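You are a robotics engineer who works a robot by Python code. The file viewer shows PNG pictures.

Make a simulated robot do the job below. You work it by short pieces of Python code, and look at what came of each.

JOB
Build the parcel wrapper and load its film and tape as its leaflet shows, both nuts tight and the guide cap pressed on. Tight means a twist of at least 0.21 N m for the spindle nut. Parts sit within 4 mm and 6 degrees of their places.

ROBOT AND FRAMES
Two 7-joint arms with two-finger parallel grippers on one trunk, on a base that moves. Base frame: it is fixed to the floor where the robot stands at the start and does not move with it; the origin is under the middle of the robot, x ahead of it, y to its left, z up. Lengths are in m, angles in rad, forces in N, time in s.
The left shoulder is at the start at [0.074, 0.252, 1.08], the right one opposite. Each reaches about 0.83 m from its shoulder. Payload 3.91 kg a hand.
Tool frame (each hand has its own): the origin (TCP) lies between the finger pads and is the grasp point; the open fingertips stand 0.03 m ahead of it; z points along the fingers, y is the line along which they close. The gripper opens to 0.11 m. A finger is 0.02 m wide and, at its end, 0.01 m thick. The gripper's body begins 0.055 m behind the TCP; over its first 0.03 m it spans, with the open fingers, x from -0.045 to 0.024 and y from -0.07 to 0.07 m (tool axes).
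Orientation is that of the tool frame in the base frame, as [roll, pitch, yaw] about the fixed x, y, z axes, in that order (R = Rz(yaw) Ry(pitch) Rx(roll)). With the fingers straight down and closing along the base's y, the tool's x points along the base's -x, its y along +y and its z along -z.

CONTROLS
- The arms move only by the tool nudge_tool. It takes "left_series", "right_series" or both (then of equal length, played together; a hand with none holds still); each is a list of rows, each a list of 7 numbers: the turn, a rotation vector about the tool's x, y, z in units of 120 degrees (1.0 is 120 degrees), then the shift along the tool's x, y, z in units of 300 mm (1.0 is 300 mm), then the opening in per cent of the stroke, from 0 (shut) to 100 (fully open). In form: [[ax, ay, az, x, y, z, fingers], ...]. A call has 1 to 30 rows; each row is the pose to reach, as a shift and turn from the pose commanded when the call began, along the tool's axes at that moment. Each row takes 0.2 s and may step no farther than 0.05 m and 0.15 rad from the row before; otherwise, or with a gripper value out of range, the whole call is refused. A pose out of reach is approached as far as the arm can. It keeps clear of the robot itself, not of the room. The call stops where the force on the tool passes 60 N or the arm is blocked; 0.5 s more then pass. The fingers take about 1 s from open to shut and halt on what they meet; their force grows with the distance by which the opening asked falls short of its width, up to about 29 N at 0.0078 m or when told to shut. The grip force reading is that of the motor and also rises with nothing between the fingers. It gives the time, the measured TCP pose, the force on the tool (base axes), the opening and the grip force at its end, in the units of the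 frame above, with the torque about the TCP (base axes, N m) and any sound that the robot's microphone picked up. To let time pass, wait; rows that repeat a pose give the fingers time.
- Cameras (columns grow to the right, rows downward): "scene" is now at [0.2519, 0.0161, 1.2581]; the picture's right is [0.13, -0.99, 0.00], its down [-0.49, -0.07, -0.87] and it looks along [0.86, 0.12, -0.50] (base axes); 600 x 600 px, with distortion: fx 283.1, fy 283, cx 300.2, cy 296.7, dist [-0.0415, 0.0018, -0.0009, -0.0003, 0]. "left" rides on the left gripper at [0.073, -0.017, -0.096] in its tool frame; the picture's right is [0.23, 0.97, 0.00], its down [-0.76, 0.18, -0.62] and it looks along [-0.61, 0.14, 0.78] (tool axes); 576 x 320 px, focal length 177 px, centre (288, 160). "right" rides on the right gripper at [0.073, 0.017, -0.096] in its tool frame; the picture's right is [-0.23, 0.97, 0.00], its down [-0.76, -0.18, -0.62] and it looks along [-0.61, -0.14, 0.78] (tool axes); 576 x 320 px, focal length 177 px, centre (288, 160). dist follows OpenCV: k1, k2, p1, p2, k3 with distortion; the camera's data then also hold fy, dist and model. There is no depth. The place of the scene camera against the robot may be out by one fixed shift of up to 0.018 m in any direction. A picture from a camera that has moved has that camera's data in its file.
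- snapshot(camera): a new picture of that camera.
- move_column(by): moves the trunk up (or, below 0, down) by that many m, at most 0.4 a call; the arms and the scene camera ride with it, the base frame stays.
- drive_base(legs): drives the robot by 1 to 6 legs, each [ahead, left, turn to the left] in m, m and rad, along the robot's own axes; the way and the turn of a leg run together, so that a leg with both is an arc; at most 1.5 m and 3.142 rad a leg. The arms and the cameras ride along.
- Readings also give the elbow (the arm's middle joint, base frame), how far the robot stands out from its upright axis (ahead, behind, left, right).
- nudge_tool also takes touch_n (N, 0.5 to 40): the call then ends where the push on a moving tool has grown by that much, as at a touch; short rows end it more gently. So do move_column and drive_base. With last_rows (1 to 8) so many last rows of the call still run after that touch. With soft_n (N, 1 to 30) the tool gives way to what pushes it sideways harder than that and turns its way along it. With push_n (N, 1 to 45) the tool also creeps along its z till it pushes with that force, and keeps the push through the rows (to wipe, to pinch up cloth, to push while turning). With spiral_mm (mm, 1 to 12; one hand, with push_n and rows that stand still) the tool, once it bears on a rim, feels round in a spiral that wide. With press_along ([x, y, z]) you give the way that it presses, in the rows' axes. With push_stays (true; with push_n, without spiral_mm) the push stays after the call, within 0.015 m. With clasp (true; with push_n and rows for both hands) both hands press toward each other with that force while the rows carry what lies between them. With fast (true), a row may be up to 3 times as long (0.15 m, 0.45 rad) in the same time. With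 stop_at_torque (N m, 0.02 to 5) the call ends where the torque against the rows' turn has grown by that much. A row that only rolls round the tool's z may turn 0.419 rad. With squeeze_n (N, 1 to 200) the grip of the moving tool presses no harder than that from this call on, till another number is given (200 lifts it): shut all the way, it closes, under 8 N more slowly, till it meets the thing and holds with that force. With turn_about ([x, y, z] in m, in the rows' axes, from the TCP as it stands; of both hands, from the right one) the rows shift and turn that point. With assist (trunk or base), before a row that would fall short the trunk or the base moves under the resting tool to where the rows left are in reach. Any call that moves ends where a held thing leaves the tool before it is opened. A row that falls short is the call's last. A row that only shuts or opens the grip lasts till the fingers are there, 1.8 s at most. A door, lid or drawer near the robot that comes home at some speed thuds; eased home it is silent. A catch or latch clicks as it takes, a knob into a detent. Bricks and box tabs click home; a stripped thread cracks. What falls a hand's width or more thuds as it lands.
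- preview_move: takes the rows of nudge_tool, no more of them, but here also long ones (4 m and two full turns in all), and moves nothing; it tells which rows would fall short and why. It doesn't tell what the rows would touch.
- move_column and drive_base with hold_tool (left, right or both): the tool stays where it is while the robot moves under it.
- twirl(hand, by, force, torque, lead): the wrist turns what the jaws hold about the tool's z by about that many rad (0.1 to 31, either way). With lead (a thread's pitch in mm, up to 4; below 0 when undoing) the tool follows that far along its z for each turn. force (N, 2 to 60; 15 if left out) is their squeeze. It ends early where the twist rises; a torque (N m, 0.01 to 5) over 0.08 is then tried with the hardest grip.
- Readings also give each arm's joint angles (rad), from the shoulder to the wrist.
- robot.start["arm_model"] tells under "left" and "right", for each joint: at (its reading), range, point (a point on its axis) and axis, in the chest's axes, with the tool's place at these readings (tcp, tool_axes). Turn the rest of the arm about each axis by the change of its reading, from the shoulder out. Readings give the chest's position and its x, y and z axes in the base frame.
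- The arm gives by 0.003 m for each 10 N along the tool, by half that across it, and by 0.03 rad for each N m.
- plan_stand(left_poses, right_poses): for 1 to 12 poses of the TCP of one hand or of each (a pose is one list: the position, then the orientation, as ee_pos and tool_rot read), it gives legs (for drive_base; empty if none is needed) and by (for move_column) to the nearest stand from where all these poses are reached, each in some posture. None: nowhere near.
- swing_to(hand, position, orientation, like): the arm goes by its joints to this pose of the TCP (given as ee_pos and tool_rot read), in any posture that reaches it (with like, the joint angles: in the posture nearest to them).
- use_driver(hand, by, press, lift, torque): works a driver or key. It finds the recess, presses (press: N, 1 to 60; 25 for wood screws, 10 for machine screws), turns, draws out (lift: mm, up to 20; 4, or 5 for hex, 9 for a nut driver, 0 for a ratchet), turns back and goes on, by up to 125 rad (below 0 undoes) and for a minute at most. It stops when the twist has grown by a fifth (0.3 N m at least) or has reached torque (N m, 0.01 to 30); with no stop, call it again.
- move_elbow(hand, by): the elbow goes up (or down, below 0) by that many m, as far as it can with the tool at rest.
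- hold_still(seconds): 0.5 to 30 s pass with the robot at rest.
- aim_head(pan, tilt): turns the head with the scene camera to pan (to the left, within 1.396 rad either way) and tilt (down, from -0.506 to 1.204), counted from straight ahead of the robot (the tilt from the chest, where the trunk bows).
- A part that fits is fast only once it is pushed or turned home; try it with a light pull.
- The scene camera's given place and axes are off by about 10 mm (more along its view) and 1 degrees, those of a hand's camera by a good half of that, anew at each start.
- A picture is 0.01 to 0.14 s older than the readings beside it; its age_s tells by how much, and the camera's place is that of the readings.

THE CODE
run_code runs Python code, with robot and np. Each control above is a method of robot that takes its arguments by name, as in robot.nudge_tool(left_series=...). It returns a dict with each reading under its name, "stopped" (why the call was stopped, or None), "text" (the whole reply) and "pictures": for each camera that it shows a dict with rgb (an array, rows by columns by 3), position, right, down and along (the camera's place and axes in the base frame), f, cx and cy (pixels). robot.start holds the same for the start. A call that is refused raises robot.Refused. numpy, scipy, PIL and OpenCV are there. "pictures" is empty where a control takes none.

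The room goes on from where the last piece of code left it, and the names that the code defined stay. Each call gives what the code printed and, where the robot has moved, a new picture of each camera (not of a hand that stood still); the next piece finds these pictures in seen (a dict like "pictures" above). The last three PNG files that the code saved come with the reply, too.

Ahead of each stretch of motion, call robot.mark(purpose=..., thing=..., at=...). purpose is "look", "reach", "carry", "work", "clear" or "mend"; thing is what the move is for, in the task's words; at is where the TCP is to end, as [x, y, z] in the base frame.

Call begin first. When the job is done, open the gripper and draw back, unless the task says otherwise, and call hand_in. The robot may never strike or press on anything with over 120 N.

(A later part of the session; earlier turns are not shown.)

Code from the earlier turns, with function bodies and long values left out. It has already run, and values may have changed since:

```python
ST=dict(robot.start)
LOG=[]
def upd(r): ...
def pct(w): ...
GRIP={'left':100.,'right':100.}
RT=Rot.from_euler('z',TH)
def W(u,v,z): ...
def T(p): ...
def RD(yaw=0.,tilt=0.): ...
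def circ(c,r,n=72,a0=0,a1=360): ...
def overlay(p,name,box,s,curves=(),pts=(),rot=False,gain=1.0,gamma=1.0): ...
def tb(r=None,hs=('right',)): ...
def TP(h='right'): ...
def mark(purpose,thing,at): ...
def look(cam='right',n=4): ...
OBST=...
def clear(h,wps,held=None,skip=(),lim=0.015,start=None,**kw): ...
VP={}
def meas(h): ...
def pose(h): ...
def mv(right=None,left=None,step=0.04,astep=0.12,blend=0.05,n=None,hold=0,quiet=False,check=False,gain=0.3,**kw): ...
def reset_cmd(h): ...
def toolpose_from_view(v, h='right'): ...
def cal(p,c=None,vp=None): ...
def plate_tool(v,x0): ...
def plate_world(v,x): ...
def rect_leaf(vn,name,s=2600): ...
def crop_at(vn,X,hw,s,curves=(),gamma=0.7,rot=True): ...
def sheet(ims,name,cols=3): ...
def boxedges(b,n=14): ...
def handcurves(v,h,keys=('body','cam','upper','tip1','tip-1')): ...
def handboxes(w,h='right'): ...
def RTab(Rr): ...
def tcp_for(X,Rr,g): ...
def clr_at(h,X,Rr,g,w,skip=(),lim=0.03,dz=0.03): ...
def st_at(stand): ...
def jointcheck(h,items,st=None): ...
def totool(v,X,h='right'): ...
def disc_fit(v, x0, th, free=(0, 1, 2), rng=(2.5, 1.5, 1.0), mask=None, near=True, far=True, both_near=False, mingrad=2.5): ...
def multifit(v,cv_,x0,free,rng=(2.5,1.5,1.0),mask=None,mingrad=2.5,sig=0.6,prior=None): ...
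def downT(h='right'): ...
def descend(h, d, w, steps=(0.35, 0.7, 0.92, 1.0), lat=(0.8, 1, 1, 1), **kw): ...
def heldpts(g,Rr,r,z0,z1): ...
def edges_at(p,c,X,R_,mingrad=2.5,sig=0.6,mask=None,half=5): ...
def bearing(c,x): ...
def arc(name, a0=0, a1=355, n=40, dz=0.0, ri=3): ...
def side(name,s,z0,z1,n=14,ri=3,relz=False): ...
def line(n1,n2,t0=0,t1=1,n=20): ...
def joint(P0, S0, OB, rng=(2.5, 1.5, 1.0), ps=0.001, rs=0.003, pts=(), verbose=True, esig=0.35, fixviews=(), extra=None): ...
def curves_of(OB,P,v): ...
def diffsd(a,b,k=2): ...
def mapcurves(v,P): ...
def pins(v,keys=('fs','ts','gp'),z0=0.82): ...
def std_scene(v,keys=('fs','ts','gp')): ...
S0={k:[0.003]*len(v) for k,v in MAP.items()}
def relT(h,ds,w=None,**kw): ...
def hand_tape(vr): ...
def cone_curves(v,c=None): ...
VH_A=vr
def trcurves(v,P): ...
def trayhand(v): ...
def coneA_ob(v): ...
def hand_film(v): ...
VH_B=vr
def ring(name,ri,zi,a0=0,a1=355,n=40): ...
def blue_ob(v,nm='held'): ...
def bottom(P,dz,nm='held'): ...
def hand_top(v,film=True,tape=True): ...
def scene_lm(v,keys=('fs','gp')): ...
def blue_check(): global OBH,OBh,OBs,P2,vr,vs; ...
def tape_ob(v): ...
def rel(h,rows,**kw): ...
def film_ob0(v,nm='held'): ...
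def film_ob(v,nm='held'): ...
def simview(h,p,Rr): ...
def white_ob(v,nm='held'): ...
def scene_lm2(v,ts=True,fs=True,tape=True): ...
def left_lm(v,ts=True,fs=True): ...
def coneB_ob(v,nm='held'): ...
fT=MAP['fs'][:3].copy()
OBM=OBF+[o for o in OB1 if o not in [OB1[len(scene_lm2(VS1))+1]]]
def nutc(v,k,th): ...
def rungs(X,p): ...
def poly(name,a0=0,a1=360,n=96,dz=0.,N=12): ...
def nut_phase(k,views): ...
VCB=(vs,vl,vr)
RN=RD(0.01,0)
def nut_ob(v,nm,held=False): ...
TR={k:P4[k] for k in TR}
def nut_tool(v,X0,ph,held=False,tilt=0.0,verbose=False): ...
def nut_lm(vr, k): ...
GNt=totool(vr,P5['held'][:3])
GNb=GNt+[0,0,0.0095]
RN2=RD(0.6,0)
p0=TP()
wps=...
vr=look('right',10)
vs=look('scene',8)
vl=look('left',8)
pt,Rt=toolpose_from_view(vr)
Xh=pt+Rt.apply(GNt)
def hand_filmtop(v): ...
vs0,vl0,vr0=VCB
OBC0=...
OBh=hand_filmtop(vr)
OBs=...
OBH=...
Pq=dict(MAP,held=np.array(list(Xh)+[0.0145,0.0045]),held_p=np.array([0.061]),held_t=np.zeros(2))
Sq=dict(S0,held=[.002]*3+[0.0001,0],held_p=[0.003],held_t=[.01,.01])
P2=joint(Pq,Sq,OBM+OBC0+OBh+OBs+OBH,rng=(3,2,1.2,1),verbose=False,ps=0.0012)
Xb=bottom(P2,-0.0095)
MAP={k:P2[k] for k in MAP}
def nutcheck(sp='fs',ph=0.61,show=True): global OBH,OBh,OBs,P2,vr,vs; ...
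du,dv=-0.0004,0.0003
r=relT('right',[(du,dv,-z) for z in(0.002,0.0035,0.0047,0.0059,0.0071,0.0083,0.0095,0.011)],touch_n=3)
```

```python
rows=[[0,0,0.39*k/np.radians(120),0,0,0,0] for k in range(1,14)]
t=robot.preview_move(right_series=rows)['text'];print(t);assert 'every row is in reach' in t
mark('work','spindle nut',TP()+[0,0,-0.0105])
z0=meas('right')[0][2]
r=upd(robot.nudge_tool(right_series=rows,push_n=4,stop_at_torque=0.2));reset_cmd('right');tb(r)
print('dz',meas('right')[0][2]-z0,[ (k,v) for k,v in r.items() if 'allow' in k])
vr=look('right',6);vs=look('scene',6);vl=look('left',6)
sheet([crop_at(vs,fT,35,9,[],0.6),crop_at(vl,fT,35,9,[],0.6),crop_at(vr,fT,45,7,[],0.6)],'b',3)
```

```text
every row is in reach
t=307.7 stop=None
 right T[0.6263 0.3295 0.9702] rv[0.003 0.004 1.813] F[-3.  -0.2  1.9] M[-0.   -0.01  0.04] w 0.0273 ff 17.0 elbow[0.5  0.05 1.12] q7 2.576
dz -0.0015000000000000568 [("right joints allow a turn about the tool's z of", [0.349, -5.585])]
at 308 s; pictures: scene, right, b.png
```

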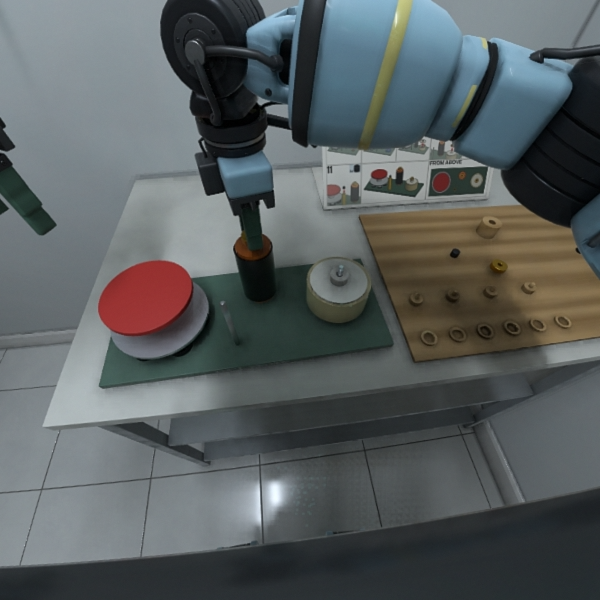

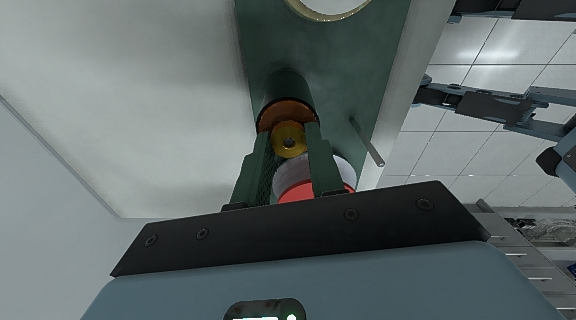

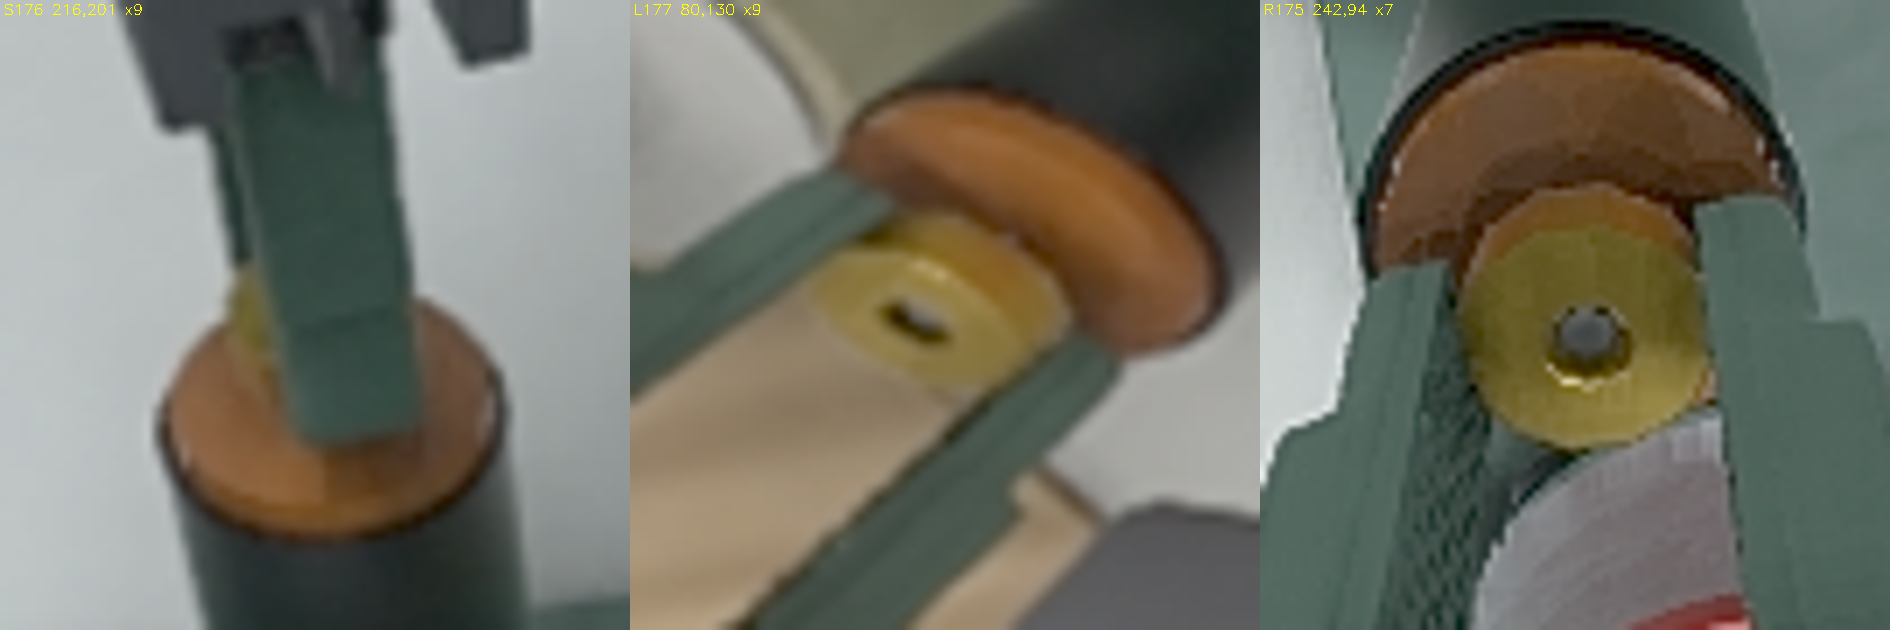

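```python
z0=meas('right')[0][2]
r=upd(robot.twirl(hand='right',by=28,force=15,torque=0.32,lead=1.25));reset_cmd('right');GRIP['right']=pct(ST['right_width']);tb(r)
print('dz',meas('right')[0][2]-z0,[ (k,v) for k,v in r.items() if 'allow' in k])
print([l for l in r['text'].split('\n') if not l.startswith(('left_','right_'))])
vr=look('right',8);vs=look('scene',8);vl=look('left',8)
sheet([crop_at(vs,fT,35,9,[],0.6),crop_at(vl,fT,35,9,[],0.6),crop_at(vr,fT,45,7,[],0.6)],'b',3)
```

```text
t=372.0 stop=None
 right T[0.6261 0.3298 0.9657] rv[ 0.004 -0.013  1.799] F[-0.1  0.7 -0.5] M[-0.02 -0.02  0.01] w 0.0423 ff 0.1 elbow[0.5  0.05 1.09] q7 2.599
 * left_mean force: [-0.05, 0.07, 0.17]
 * right_mean force: [0.07, 0.09, -0.04]
 * fingers rolled: 18.85
 * strokes: 7
dz -0.0044999999999999485 []
['time_s: 372.0', 'trunk travel left (down, up): [-0.353, 0.161]', 'robot x, y, heading: [0.0097, 0.3325, 0.265]', 'stands out: [0.587, 0.305, 0.557, 0.334]', 'chest position: [0.0629, 0.349, 1.099]', 'chest axes: [[0.8313, 0.2256, -0.5079], [-0.2619, 0.9651, 0.0], [0.4902, 0.133, 0.8614]]', 'head pan, tilt: [-0.08, 0.949]', 'stops so far: 2', 'fingers rolled: 18.85', 'strokes: 7']
at 372 s; pictures: scene, right, b.png
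```

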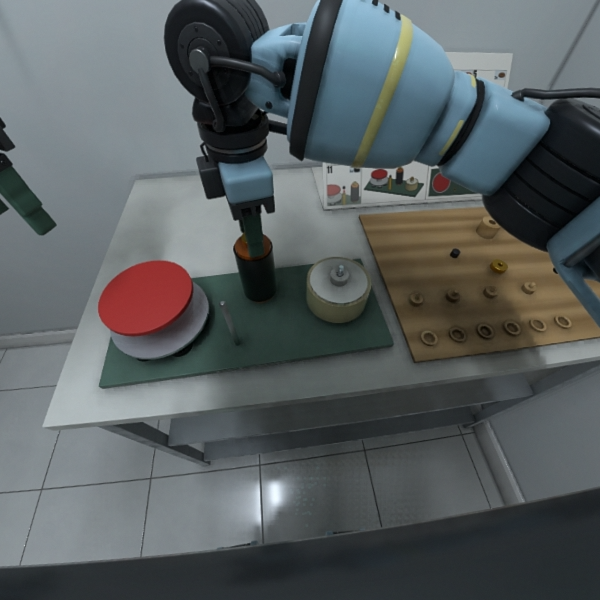

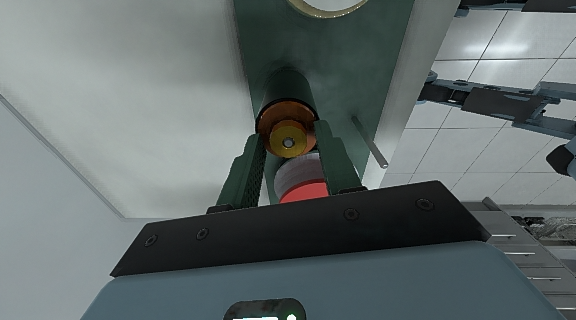

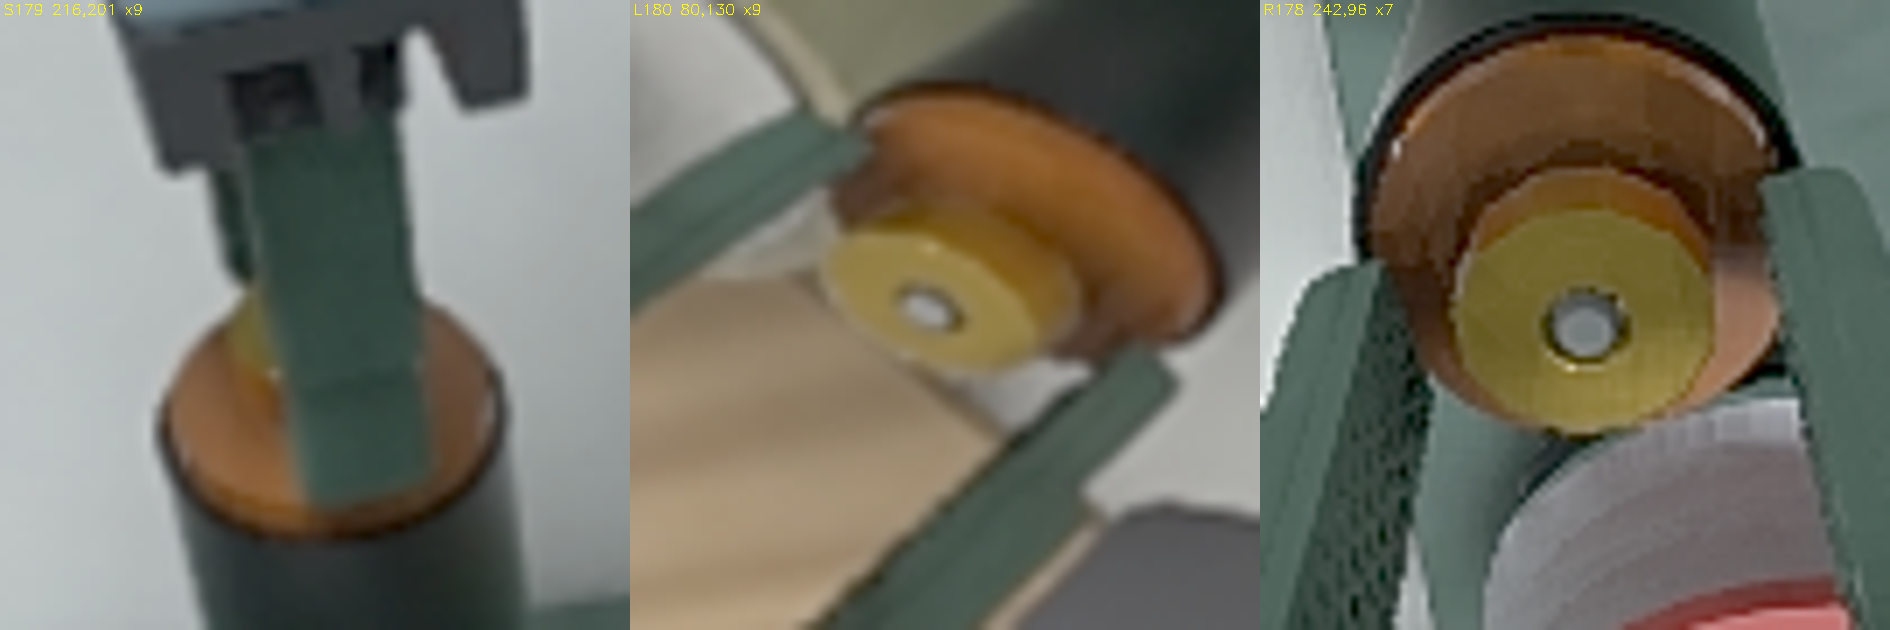

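```python
def nut_height(vr,vl,sp,z0,seat,lmL,lmR,vs=None,lmS=()):
    _,Rt=toolpose_from_view(vr);yaw=np.arctan2(*Rt.apply([0,1,0])[1::-1])
    ob=[(vr,poly('held',110,250,48)),(vr,poly('held',-70,70,48,dz=-0.0095)),(vr,poly('held',70,110,12)),(vr,poly('held',250,290,12)),(vl,poly('held',110,250,24)),(vl,poly('held',-60,60,24,dz=-0.0095))]
    Pq=dict(MAP,held=np.array([MAP[sp][0],MAP[sp][1],z0,0.0145,0.0045]),held_p=np.array([yaw/10]));Sq=dict(S0,held=[.0003,.0003,.003,0.0001,0],held_p=[0.01])
    P=joint(Pq,Sq,OBM+OBC0+lmL+lmR+ob,rng=(3,2,1.2,1),verbose=False,ps=0.0012)
    print('nut top',P['held'][:3].round(4),'gap to seat',round(P['held'][2]-0.0095-seat(P),4),'in tool',totool(vr,P['held'][:3]),'phase',np.degrees(P['held_p'][0]*10-yaw).round(1))
    sheet([crop_at(vl,P['held'][:3],35,9,curves_of(lmL+ob,P,vl),0.6),crop_at(vr,P['held'][:3],45,7,curves_of(lmR+ob,P,vr),0.6)],'b',2);return P
def left_lm2(v): return [(v,side('gp',s,0.82,0.915)) for s in(-1,1)]+[(v,arc('red',-100,120)),(v,line('FL','BL',0.03,0.97)),(v,arc('tapeS',-60,20)),(v,side('filmS',1,0.84,0.915)),(v,side('filmS',-1,0.84,0.915))]
P=nut_height(vr,vl,'fs',0.9435,lambda P:P['coneS'][2],left_lm2(vl)+[(vl,arc('coneS',-40,70))],[(vr,arc('coneS',-60,60)),(vr,side('gp',1,0.84,0.915)),(vr,side('gp',-1,0.84,0.915)),(vr,line('BL','BR',0.62,0.75))])
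```

```text
nut top [0.6265 0.3307 0.945 ] gap to seat 0.007 in tool [0.0001 0.0002 0.0211] phase -6.4
at 372 s; pictures: b.png
```

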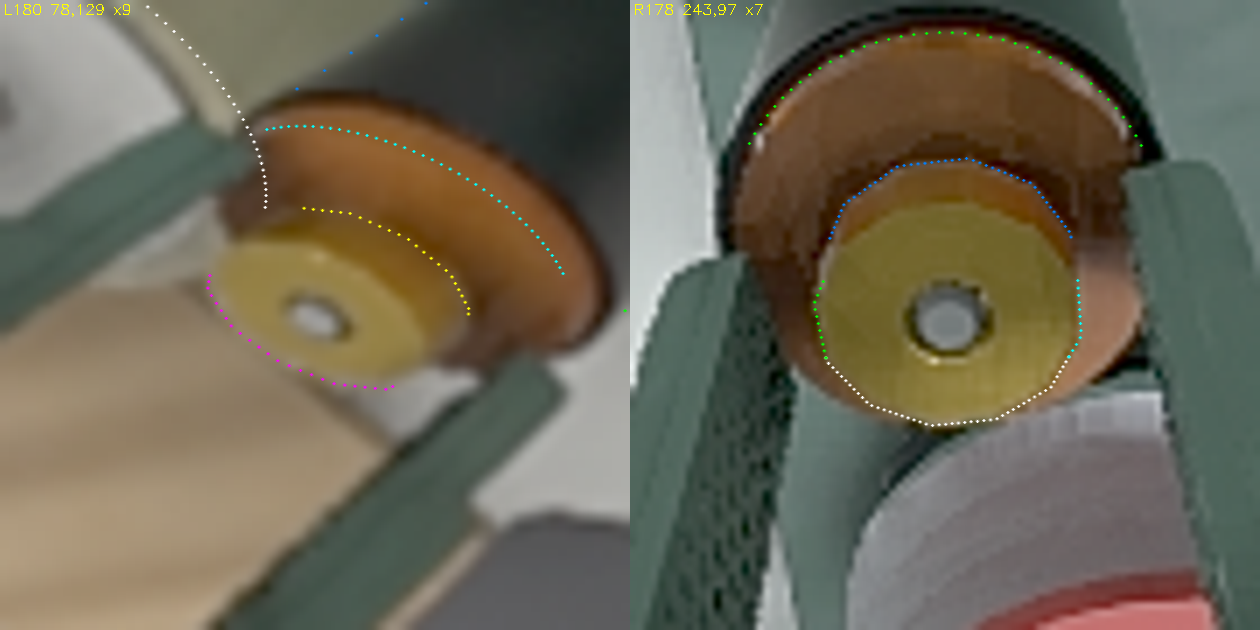

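```python
U120=np.radians(120)
def stroke(back=5.236,fwd=5.236,dz0=0.,pitch=0.00125,sq=9,opened=False,xy=(0,0),stop=0.12):
    o=pct(0.040);n=int(np.ceil(back/0.405));rows=[] if opened else [[0,0,0,0,0,0,o]]
    sh=[xy[0]/0.3,xy[1]/0.3,dz0/0.3]
    rows+=[[0,0,-back*k/n/U120]+[s*k/n for s in sh]+[o] for k in range(1,n+1)];rows.append(rows[-1][:6]+[0])
    r=upd(robot.nudge_tool(right_series=rows,squeeze_n=sq));assert not r['stopped'] and 'out of reach' not in r['text'],r['text']
    w=r['right_width'];F1=T(r['right_ft_force']);assert 0.026<w<0.032,w
    n=int(np.ceil(fwd/0.405));rows=[[0,0,fwd*k/n/U120,0,0,pitch*fwd/(2*np.pi)*k/n/0.3,0] for k in range(1,n+1)]
    r=upd(robot.nudge_tool(right_series=rows,stop_at_torque=stop));GRIP['right']=0;reset_cmd('right')
    print('t',r['time_s'],'w',w,'F at grip',F1.round(1),'| end',T(meas('right')[0]),'F',T(r['right_ft_force']).round(1),'M',T(r['right_moment']).round(2),'q7',r['right_joint angles'][-1],r['stopped'])
    assert 'out of reach' not in r['text'];return r
r=stroke(back=5.125,dz0=-0.0012,opened=True)
```

```text
t 377.9 w 0.0297 F at grip [-0.6 -1.9 -0.2] | end [0.6239 0.3304 0.9669] F [-0.2  0.5  0.6] M [ 0.02  0.03 -0.02] q7 -0.852 stopped in row 5 (right hand): the torque grew by the amount asked; the commanded pose is now the measured one
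at 378 s; pictures: scene, right
```

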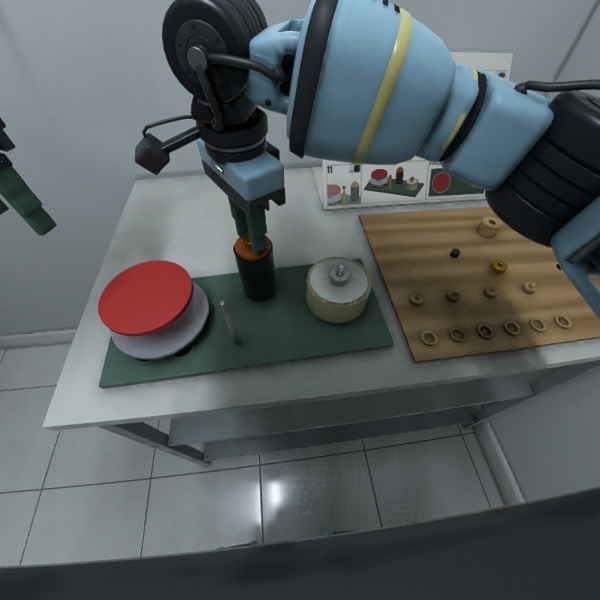

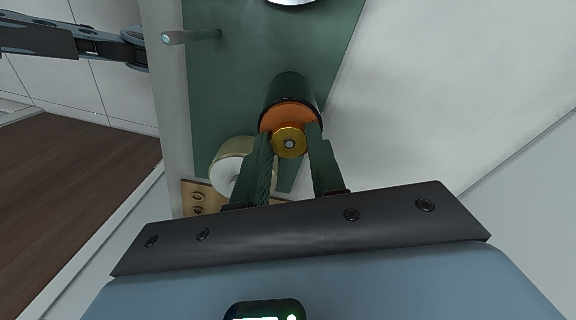

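```python
vr=look('right',8);vs=look('scene',8);vl=look('left',8)
print(T(meas('right')[0]),toolpose_from_view(vr)[0],(RT.inv()*meas('right')[1]).apply([0,0,1]))
OBs=scene_lm2(vs,ts=False,fs=False,tape=False)+[(vs,arc('whiteS'))]
P=joint(dict(MAP),{k:[0]*len(v) for k,v in MAP.items()},OBs,rng=(2,1))
overlay(vs,'a',(85,185,405,395),4.5,mapcurves(vs,MAP)[1:],gamma=0.7)
pt,Rt=toolpose_from_view(vr);yaw=np.arctan2(*Rt.apply([0,1,0])[1::-1])
P5,ob=nut_tool(vr,pt+Rt.apply([0,0,0.022]),yaw,held=True);print(totool(vr,P5['held'][:3]),np.degrees(P5['held_p'][0]*10-yaw))
overlay(vr,'b',(230,90,340,180),10,curves_of(ob,P5,vr),gamma=0.8)
```

```text
[0.6239 0.3304 0.9669] [0.6249 0.331  0.967 ] [ 0.005   0.0065 -1.    ]
S182 [ 0.3  0.  -0.1 -0.2 -0.4  0.7]
fit [(13, 0.18), (8, 0.25), (40, 0.1), (20, 0.1), (20, 0.1), (20, 0.1), (40, 0.09)]
[-0.0023  0.0003  0.0233] -0.6752659208089831
at 378 s; pictures: a.png, b.png
```

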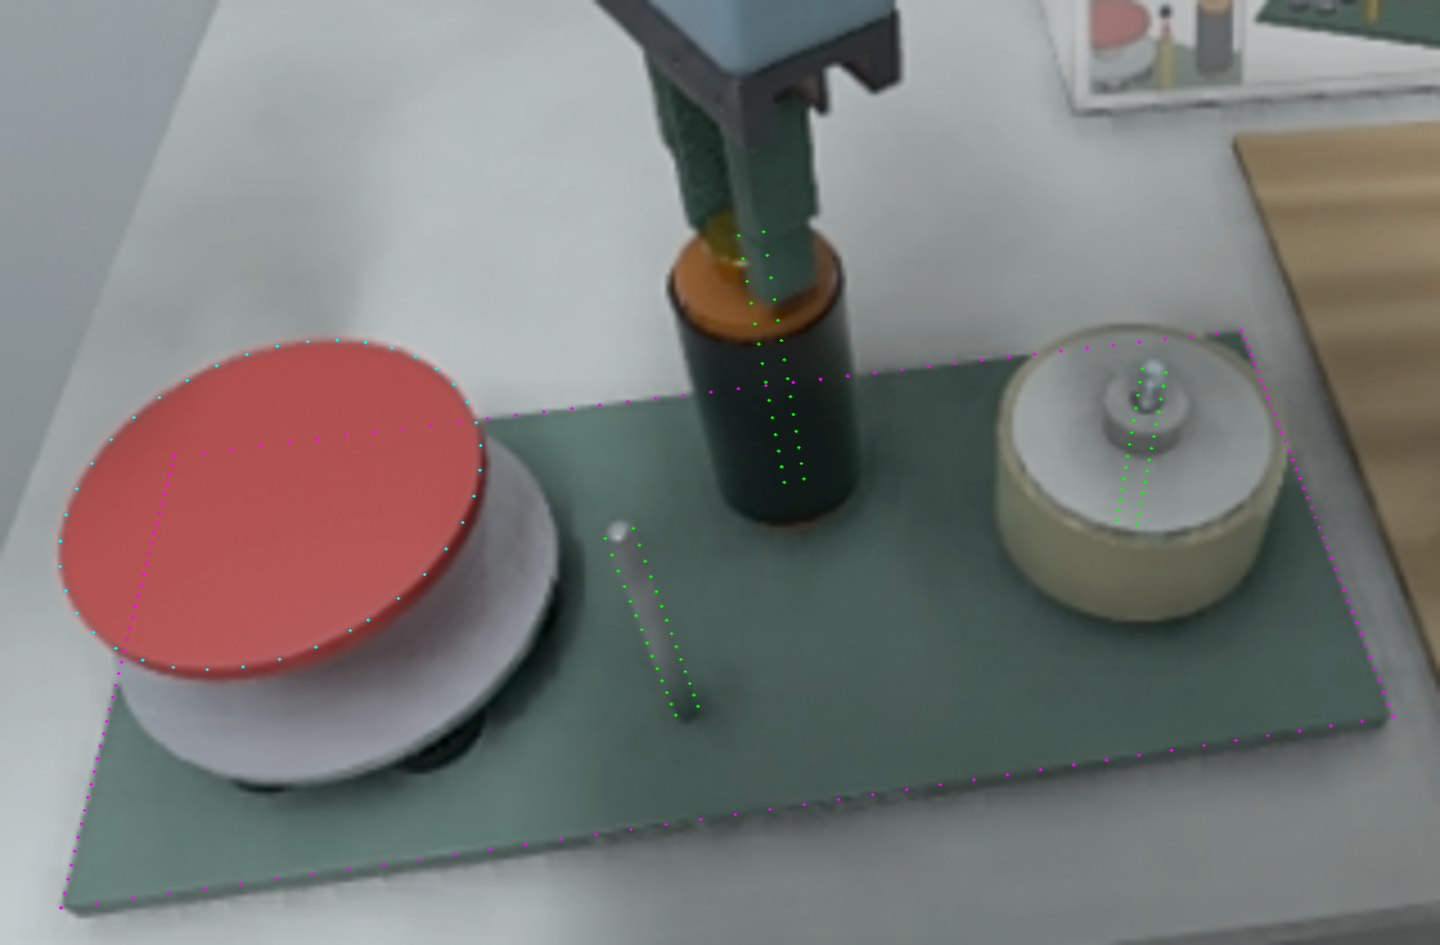

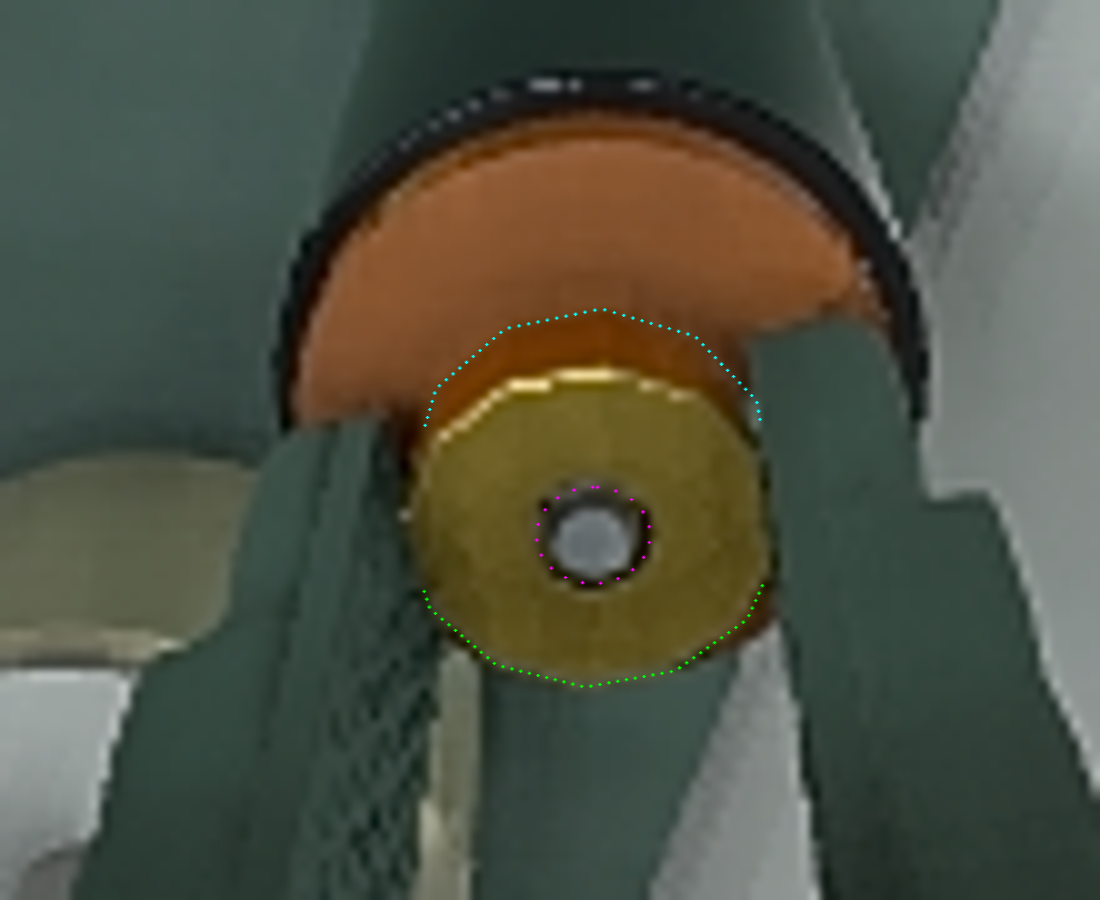

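```python
def turn(fwd,about=None,pitch=0.00125,stop=0.2,step=0.405):
    n=int(np.ceil(fwd/step));rows=[[0,0,fwd*k/n/U120,0,0,pitch*fwd/(2*np.pi)*k/n/0.3,0] for k in range(1,n+1)]
    kw=dict(turn_about=list(about)) if about is not None else {}
    r=upd(robot.nudge_tool(right_series=rows,stop_at_torque=stop,**kw));GRIP['right']=0;reset_cmd('right')
    print('t',r['time_s'],'end',T(meas('right')[0]),'F',T(r['right_ft_force']).round(1),'M',T(r['right_moment']).round(2),'w',r['right_width'],'q7',r['right_joint angles'][-1],r['stopped'])
    assert 'out of reach' not in r['text'];return r
def nut_in_tool(held=True,show=True):
    global vr
    vr=look('right',8);pt,Rt=toolpose_from_view(vr);yaw=np.arctan2(*Rt.apply([0,1,0])[1::-1])
    P5,ob=nut_tool(vr,pt+Rt.apply([0,0,0.0225]),yaw,held=held);g=totool(vr,P5['held'][:3]);print('nut in tool',g,'phase',np.degrees(P5['held_p'][0]*10-yaw).round(1),'top z',P5['held'][2].round(4))
    if show: overlay(vr,'b',(230,90,340,180),8,curves_of(ob,P5,vr),gamma=0.8)
    return g
r=turn(3.56,about=[-0.0019,0,0])
g=nut_in_tool()
```

```text
t 381.5 end [0.6268 0.3264 0.966 ] F [-1.   0.4 -0.2] M [-0.   -0.04  0.08] w 0.0294 q7 2.693 None
nut in tool [0.0017 0.0007 0.0195] phase 1.2 top z 0.9464
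at 382 s; pictures: scene, right, b.png
```

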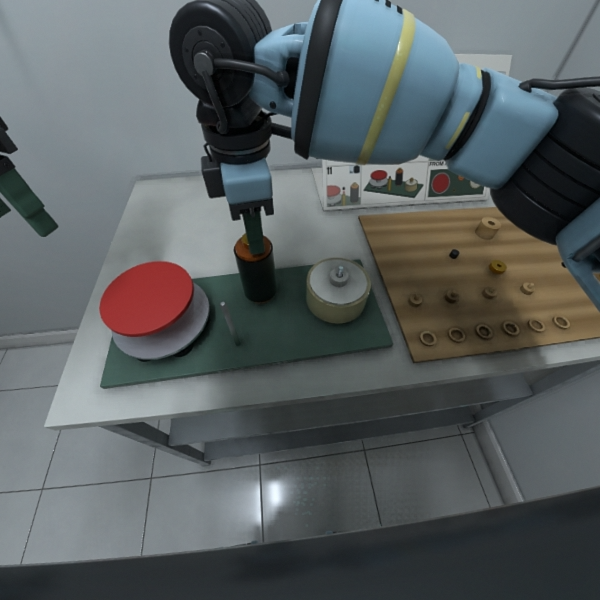

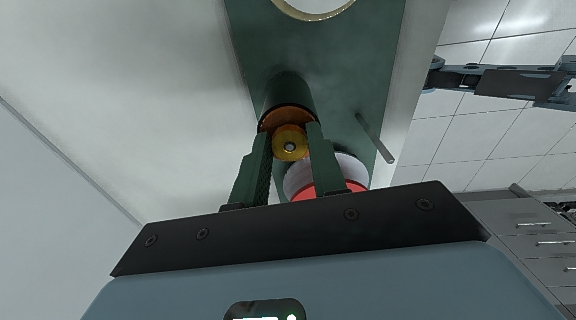

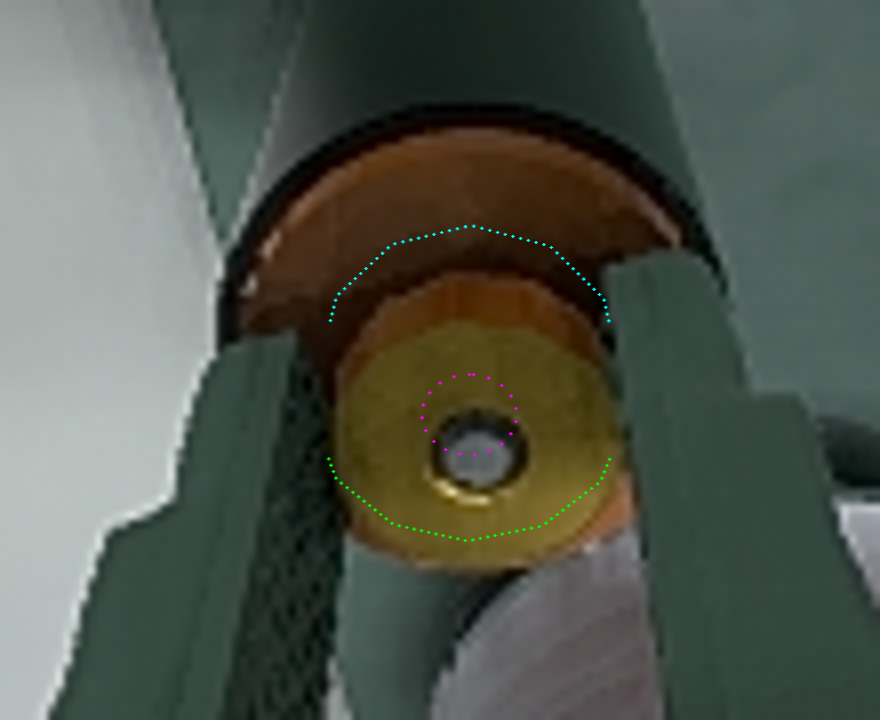

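```python
def nut_in_tool(held=True,show=True,sp='fs',z=None):
    global vr
    vr=look('right',8);pt,Rt=toolpose_from_view(vr);yaw=np.arctan2(*Rt.apply([0,1,0])[1::-1])
    z=z or pt[2]-0.0225
    Pq=dict(held=[MAP[sp][0],MAP[sp][1],z,0.0145,0.0045],held_p=[yaw/10]);Sq=dict(held=[.002,.002,.001,0,0],held_p=[0.005]);ob=nut_ob(vr,'held',held)
    P5=joint(Pq,Sq,ob,rng=(3.5,2,1.2,1),fixviews=(vr['name'],),verbose=False)
    g=totool(vr,P5['held'][:3]);print('nut in tool',g,'phase',np.degrees(P5['held_p'][0]*10-yaw).round(1),'nut',P5['held'][:3].round(4),'TCP',pt.round(4),'axis',Rt.apply([0,0,1]).round(4))
    if show: overlay(vr,'b',(230,90,340,180),8,curves_of(ob,P5,vr),gamma=0.8)
    return g
g=nut_in_tool()
print((RT.inv()*meas('right')[1]).apply([0,0,1]),ST['chest position'],[ (l['time_s'],l['chest position'][2]) for l in LOG[-8:]])
```

```text
nut in tool [-0.0041  0.0007  0.0213] phase -0.2 nut [0.6261 0.3296 0.9446] TCP [0.6273 0.3255 0.9659] axis [ 0.0007  0.0042 -1.    ]
[ 0.0012  0.0032 -1.    ] [0.0629, 0.3478, 1.1021] [(301.0, 1.099), (301.8, 1.099), (303.8, 1.099), (307.7, 1.099), (372.0, 1.099), (376.3, 1.099), (377.9, 1.099), (381.5, 1.1021)]
at 382 s; pictures: b.png
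```

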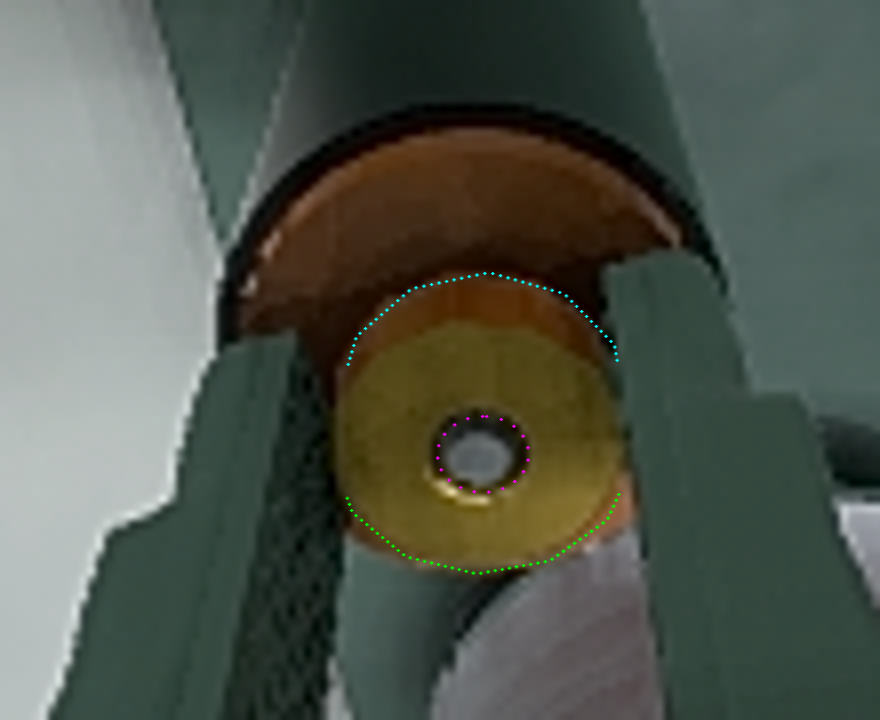

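```python
o=pct(0.040);sh=np.array([-0.0032,0.0003,0.0])/0.3
rows=[[0,0,0,0,0,0,o]]+[[0,0,-np.pi*k/9/U120]+list(sh*min(1,k/4))+[o] for k in range(1,10)];rows.append(rows[-1])
r=upd(robot.nudge_tool(right_series=rows,squeeze_n=200));reset_cmd('right');GRIP['right']=o;tb(r)
vr=look('right',8);vl=look('left',8)
P=nut_height(vr,vl,'fs',0.9435,lambda P:P['coneS'][2],left_lm2(vl)+[(vl,arc('coneS',-40,70))],[(vr,arc('coneS',-60,60)),(vr,side('gp',1,0.84,0.915)),(vr,side('gp',-1,0.84,0.915)),(vr,arc('tapeS',-60,30))])
pt,Rt=toolpose_from_view(vr);print(pt,Rt.apply([0,0,1]))
```

```text
t=384.2 stop=None
 right T[0.6259 0.3292 0.9667] rv[ 0.013 -0.003 -1.443] F[-0.6  0.6  0.3] M[-0.02 -0.02  0.01] w 0.0404 ff 0.2 elbow[0.5  0.05 1.1 ] q7 -0.442
nut top [0.6269 0.3305 0.9439] gap to seat 0.0062 in tool [-0.0016 -0.0001  0.0231] phase -1.5
[0.6265 0.3318 0.9671] [ 0.0101  0.0107 -0.9999]
at 384 s; pictures: scene, right, b.png
```

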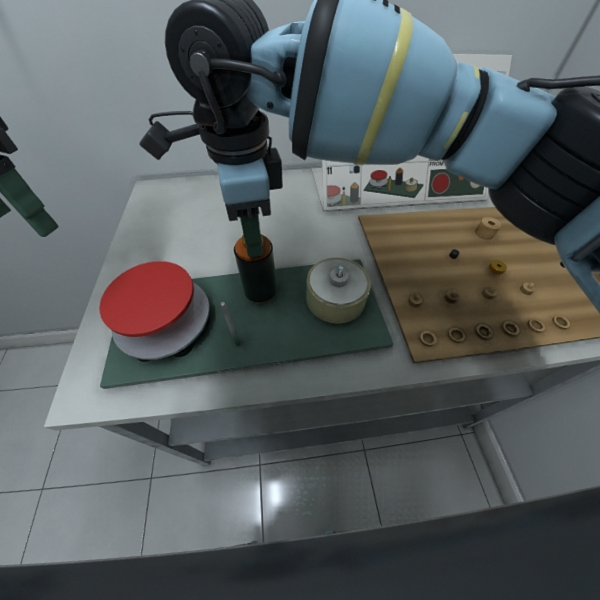

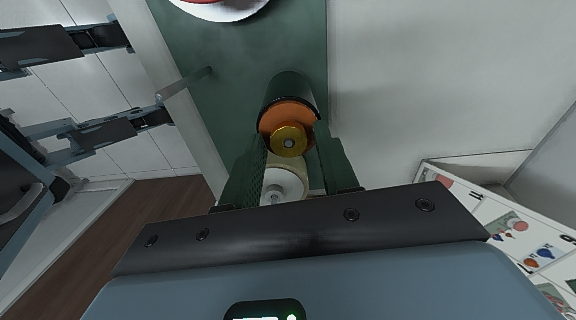

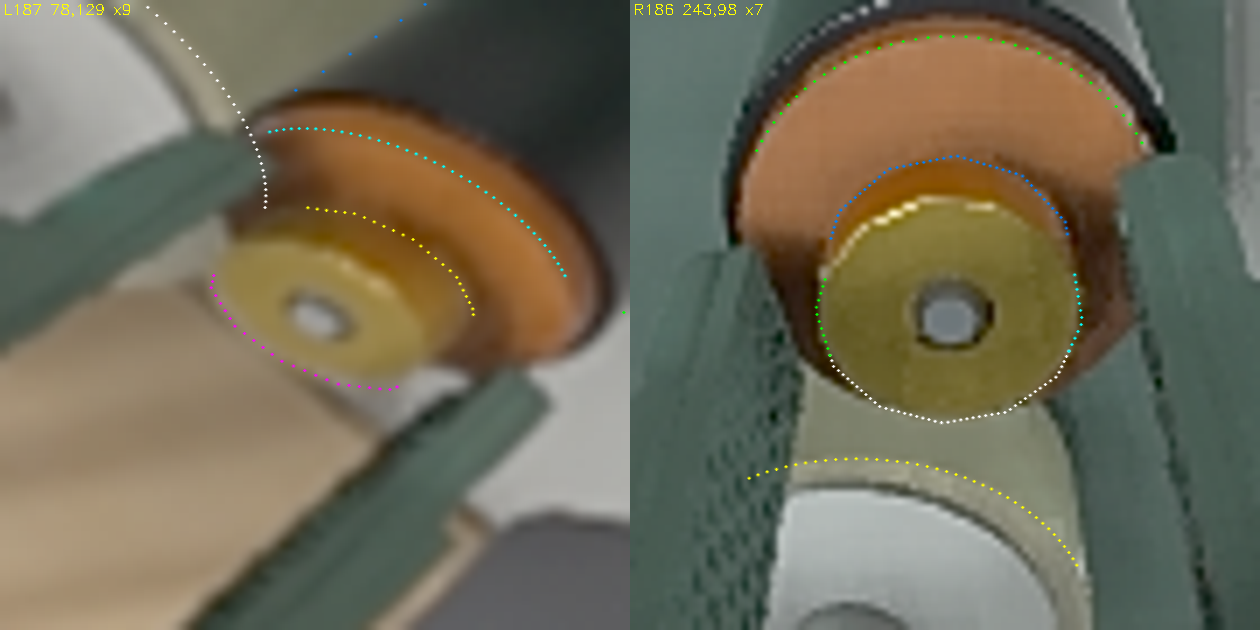

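```python
Rr=pose('right')[1];w=Rr.inv().apply(W(-0.006,0.006,0))
r=upd(robot.nudge_tool(right_series=[list(w/U120)+[-0.0012/0.3,0,0.0003/0.3,o]],turn_about=[0,0,0.027]));reset_cmd('right')
def twirl(by,torque=0.32):
    z0=meas('right')[0][2]
    r=upd(robot.twirl(hand='right',by=by,force=15,torque=torque,lead=1.25));reset_cmd('right');GRIP['right']=pct(ST['right_width']);tb(r)
    print('dz',round(meas('right')[0][2]-z0,4));return r
r=twirl(18.85)
vr=look('right',8);vl=look('left',8)
P=nut_height(vr,vl,'fs',0.940,lambda P:P['coneS'][2],left_lm2(vl)+[(vl,arc('coneS',-40,70))],[(vr,arc('coneS',-60,60)),(vr,side('gp',1,0.84,0.915)),(vr,side('gp',-1,0.84,0.915))])
```

```text
t=446.2 stop=None
 right T[0.6238 0.3308 0.9647] rv[-0.005  0.001  1.717] F[ 0.4 -0.4 -0.3] M[0.02 0.02 0.03] w 0.0459 ff 0.1 elbow[0.5  0.05 1.09] q7 2.681
 * left_mean force: [-0.09, 0.07, 0.29]
 * right_mean force: [0.07, 0.29, 0.11]
 * fingers rolled: 15.708
 * strokes: 6
dz 0.0001
nut top [0.6267 0.3308 0.9447] gap to seat 0.007 in tool [ 0.0007 -0.0007  0.0207] phase 4.3
at 446 s; pictures: scene, right, b.png
```

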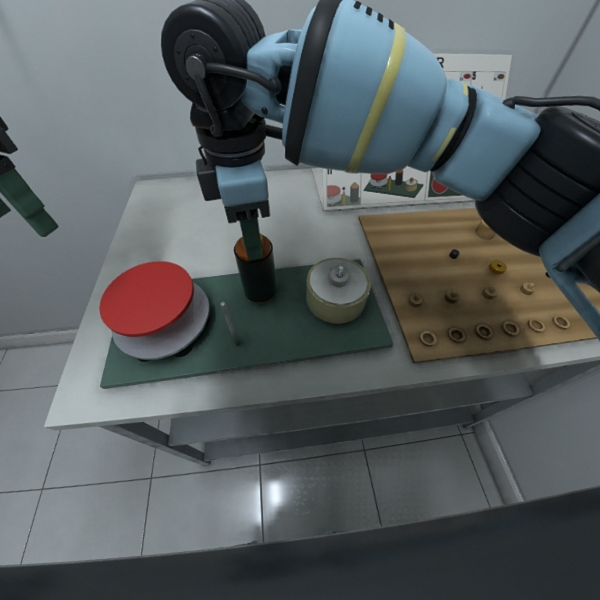

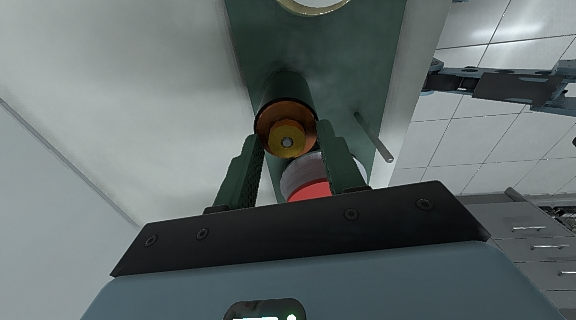

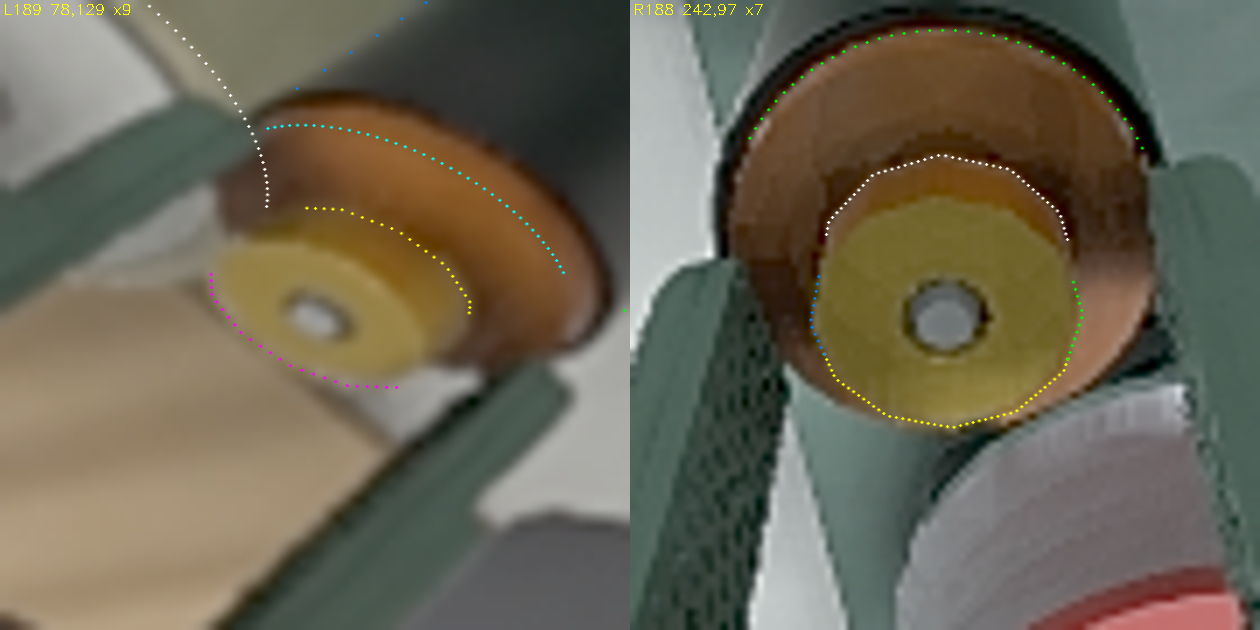

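```python
print({k for l in LOG[-14:] for k in l if not k.startswith(('left_','right_'))})
print([ (l['time_s'],[x for x in l['text'].split('\n') if 'sound' in x.lower() or 'heard' in x.lower() or 'crack' in x.lower() or 'click' in x.lower()]) for l in LOG[-14:]])
def collar(v,k): c=cal(v);P={k:TR[k]};return [arc(k,-90,90,dz=-0.0095)(P,c),circ([*TR[k][:2],TR[k][2]-0.015],0.009,40)]
vs=look('scene',6)
sheet([crop_at('R99',TR['n1'][:3],24,12,[],0.5),crop_at('R114',TR['n2'][:3],24,12,[],0.5),crop_at(VH_A,TR['n2'][:3],24,12,collar(VH_A,'n2'),0.5),crop_at(VH_B,TR['n1'][:3],24,12,collar(VH_B,'n1'),0.5),crop_at(vs,TR['n1'][:3],36,8,[],0.7),crop_at('S169',fT,24,12,[],0.6)],'a')
```

```text
{'stopped', 'trunk travel left (down, up)', 'stops so far', 'chest position', 'robot x, y, heading', 'chest axes', 'stopped in row 8 (right hand)', 'strokes', 'time_s', 'stands out', 'head pan, tilt', 'stopped in row 5 (right hand)', 'fingers rolled', 'text', "right joints allow a turn about the tool's z of"}
[(295.9, []), (296.4, []), (297.5, []), (301.0, []), (301.8, []), (303.8, []), (307.7, []), (372.0, []), (376.3, []), (377.9, []), (381.5, []), (384.2, []), (384.6, []), (446.2, [])]
at 446 s; pictures: a.png
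```

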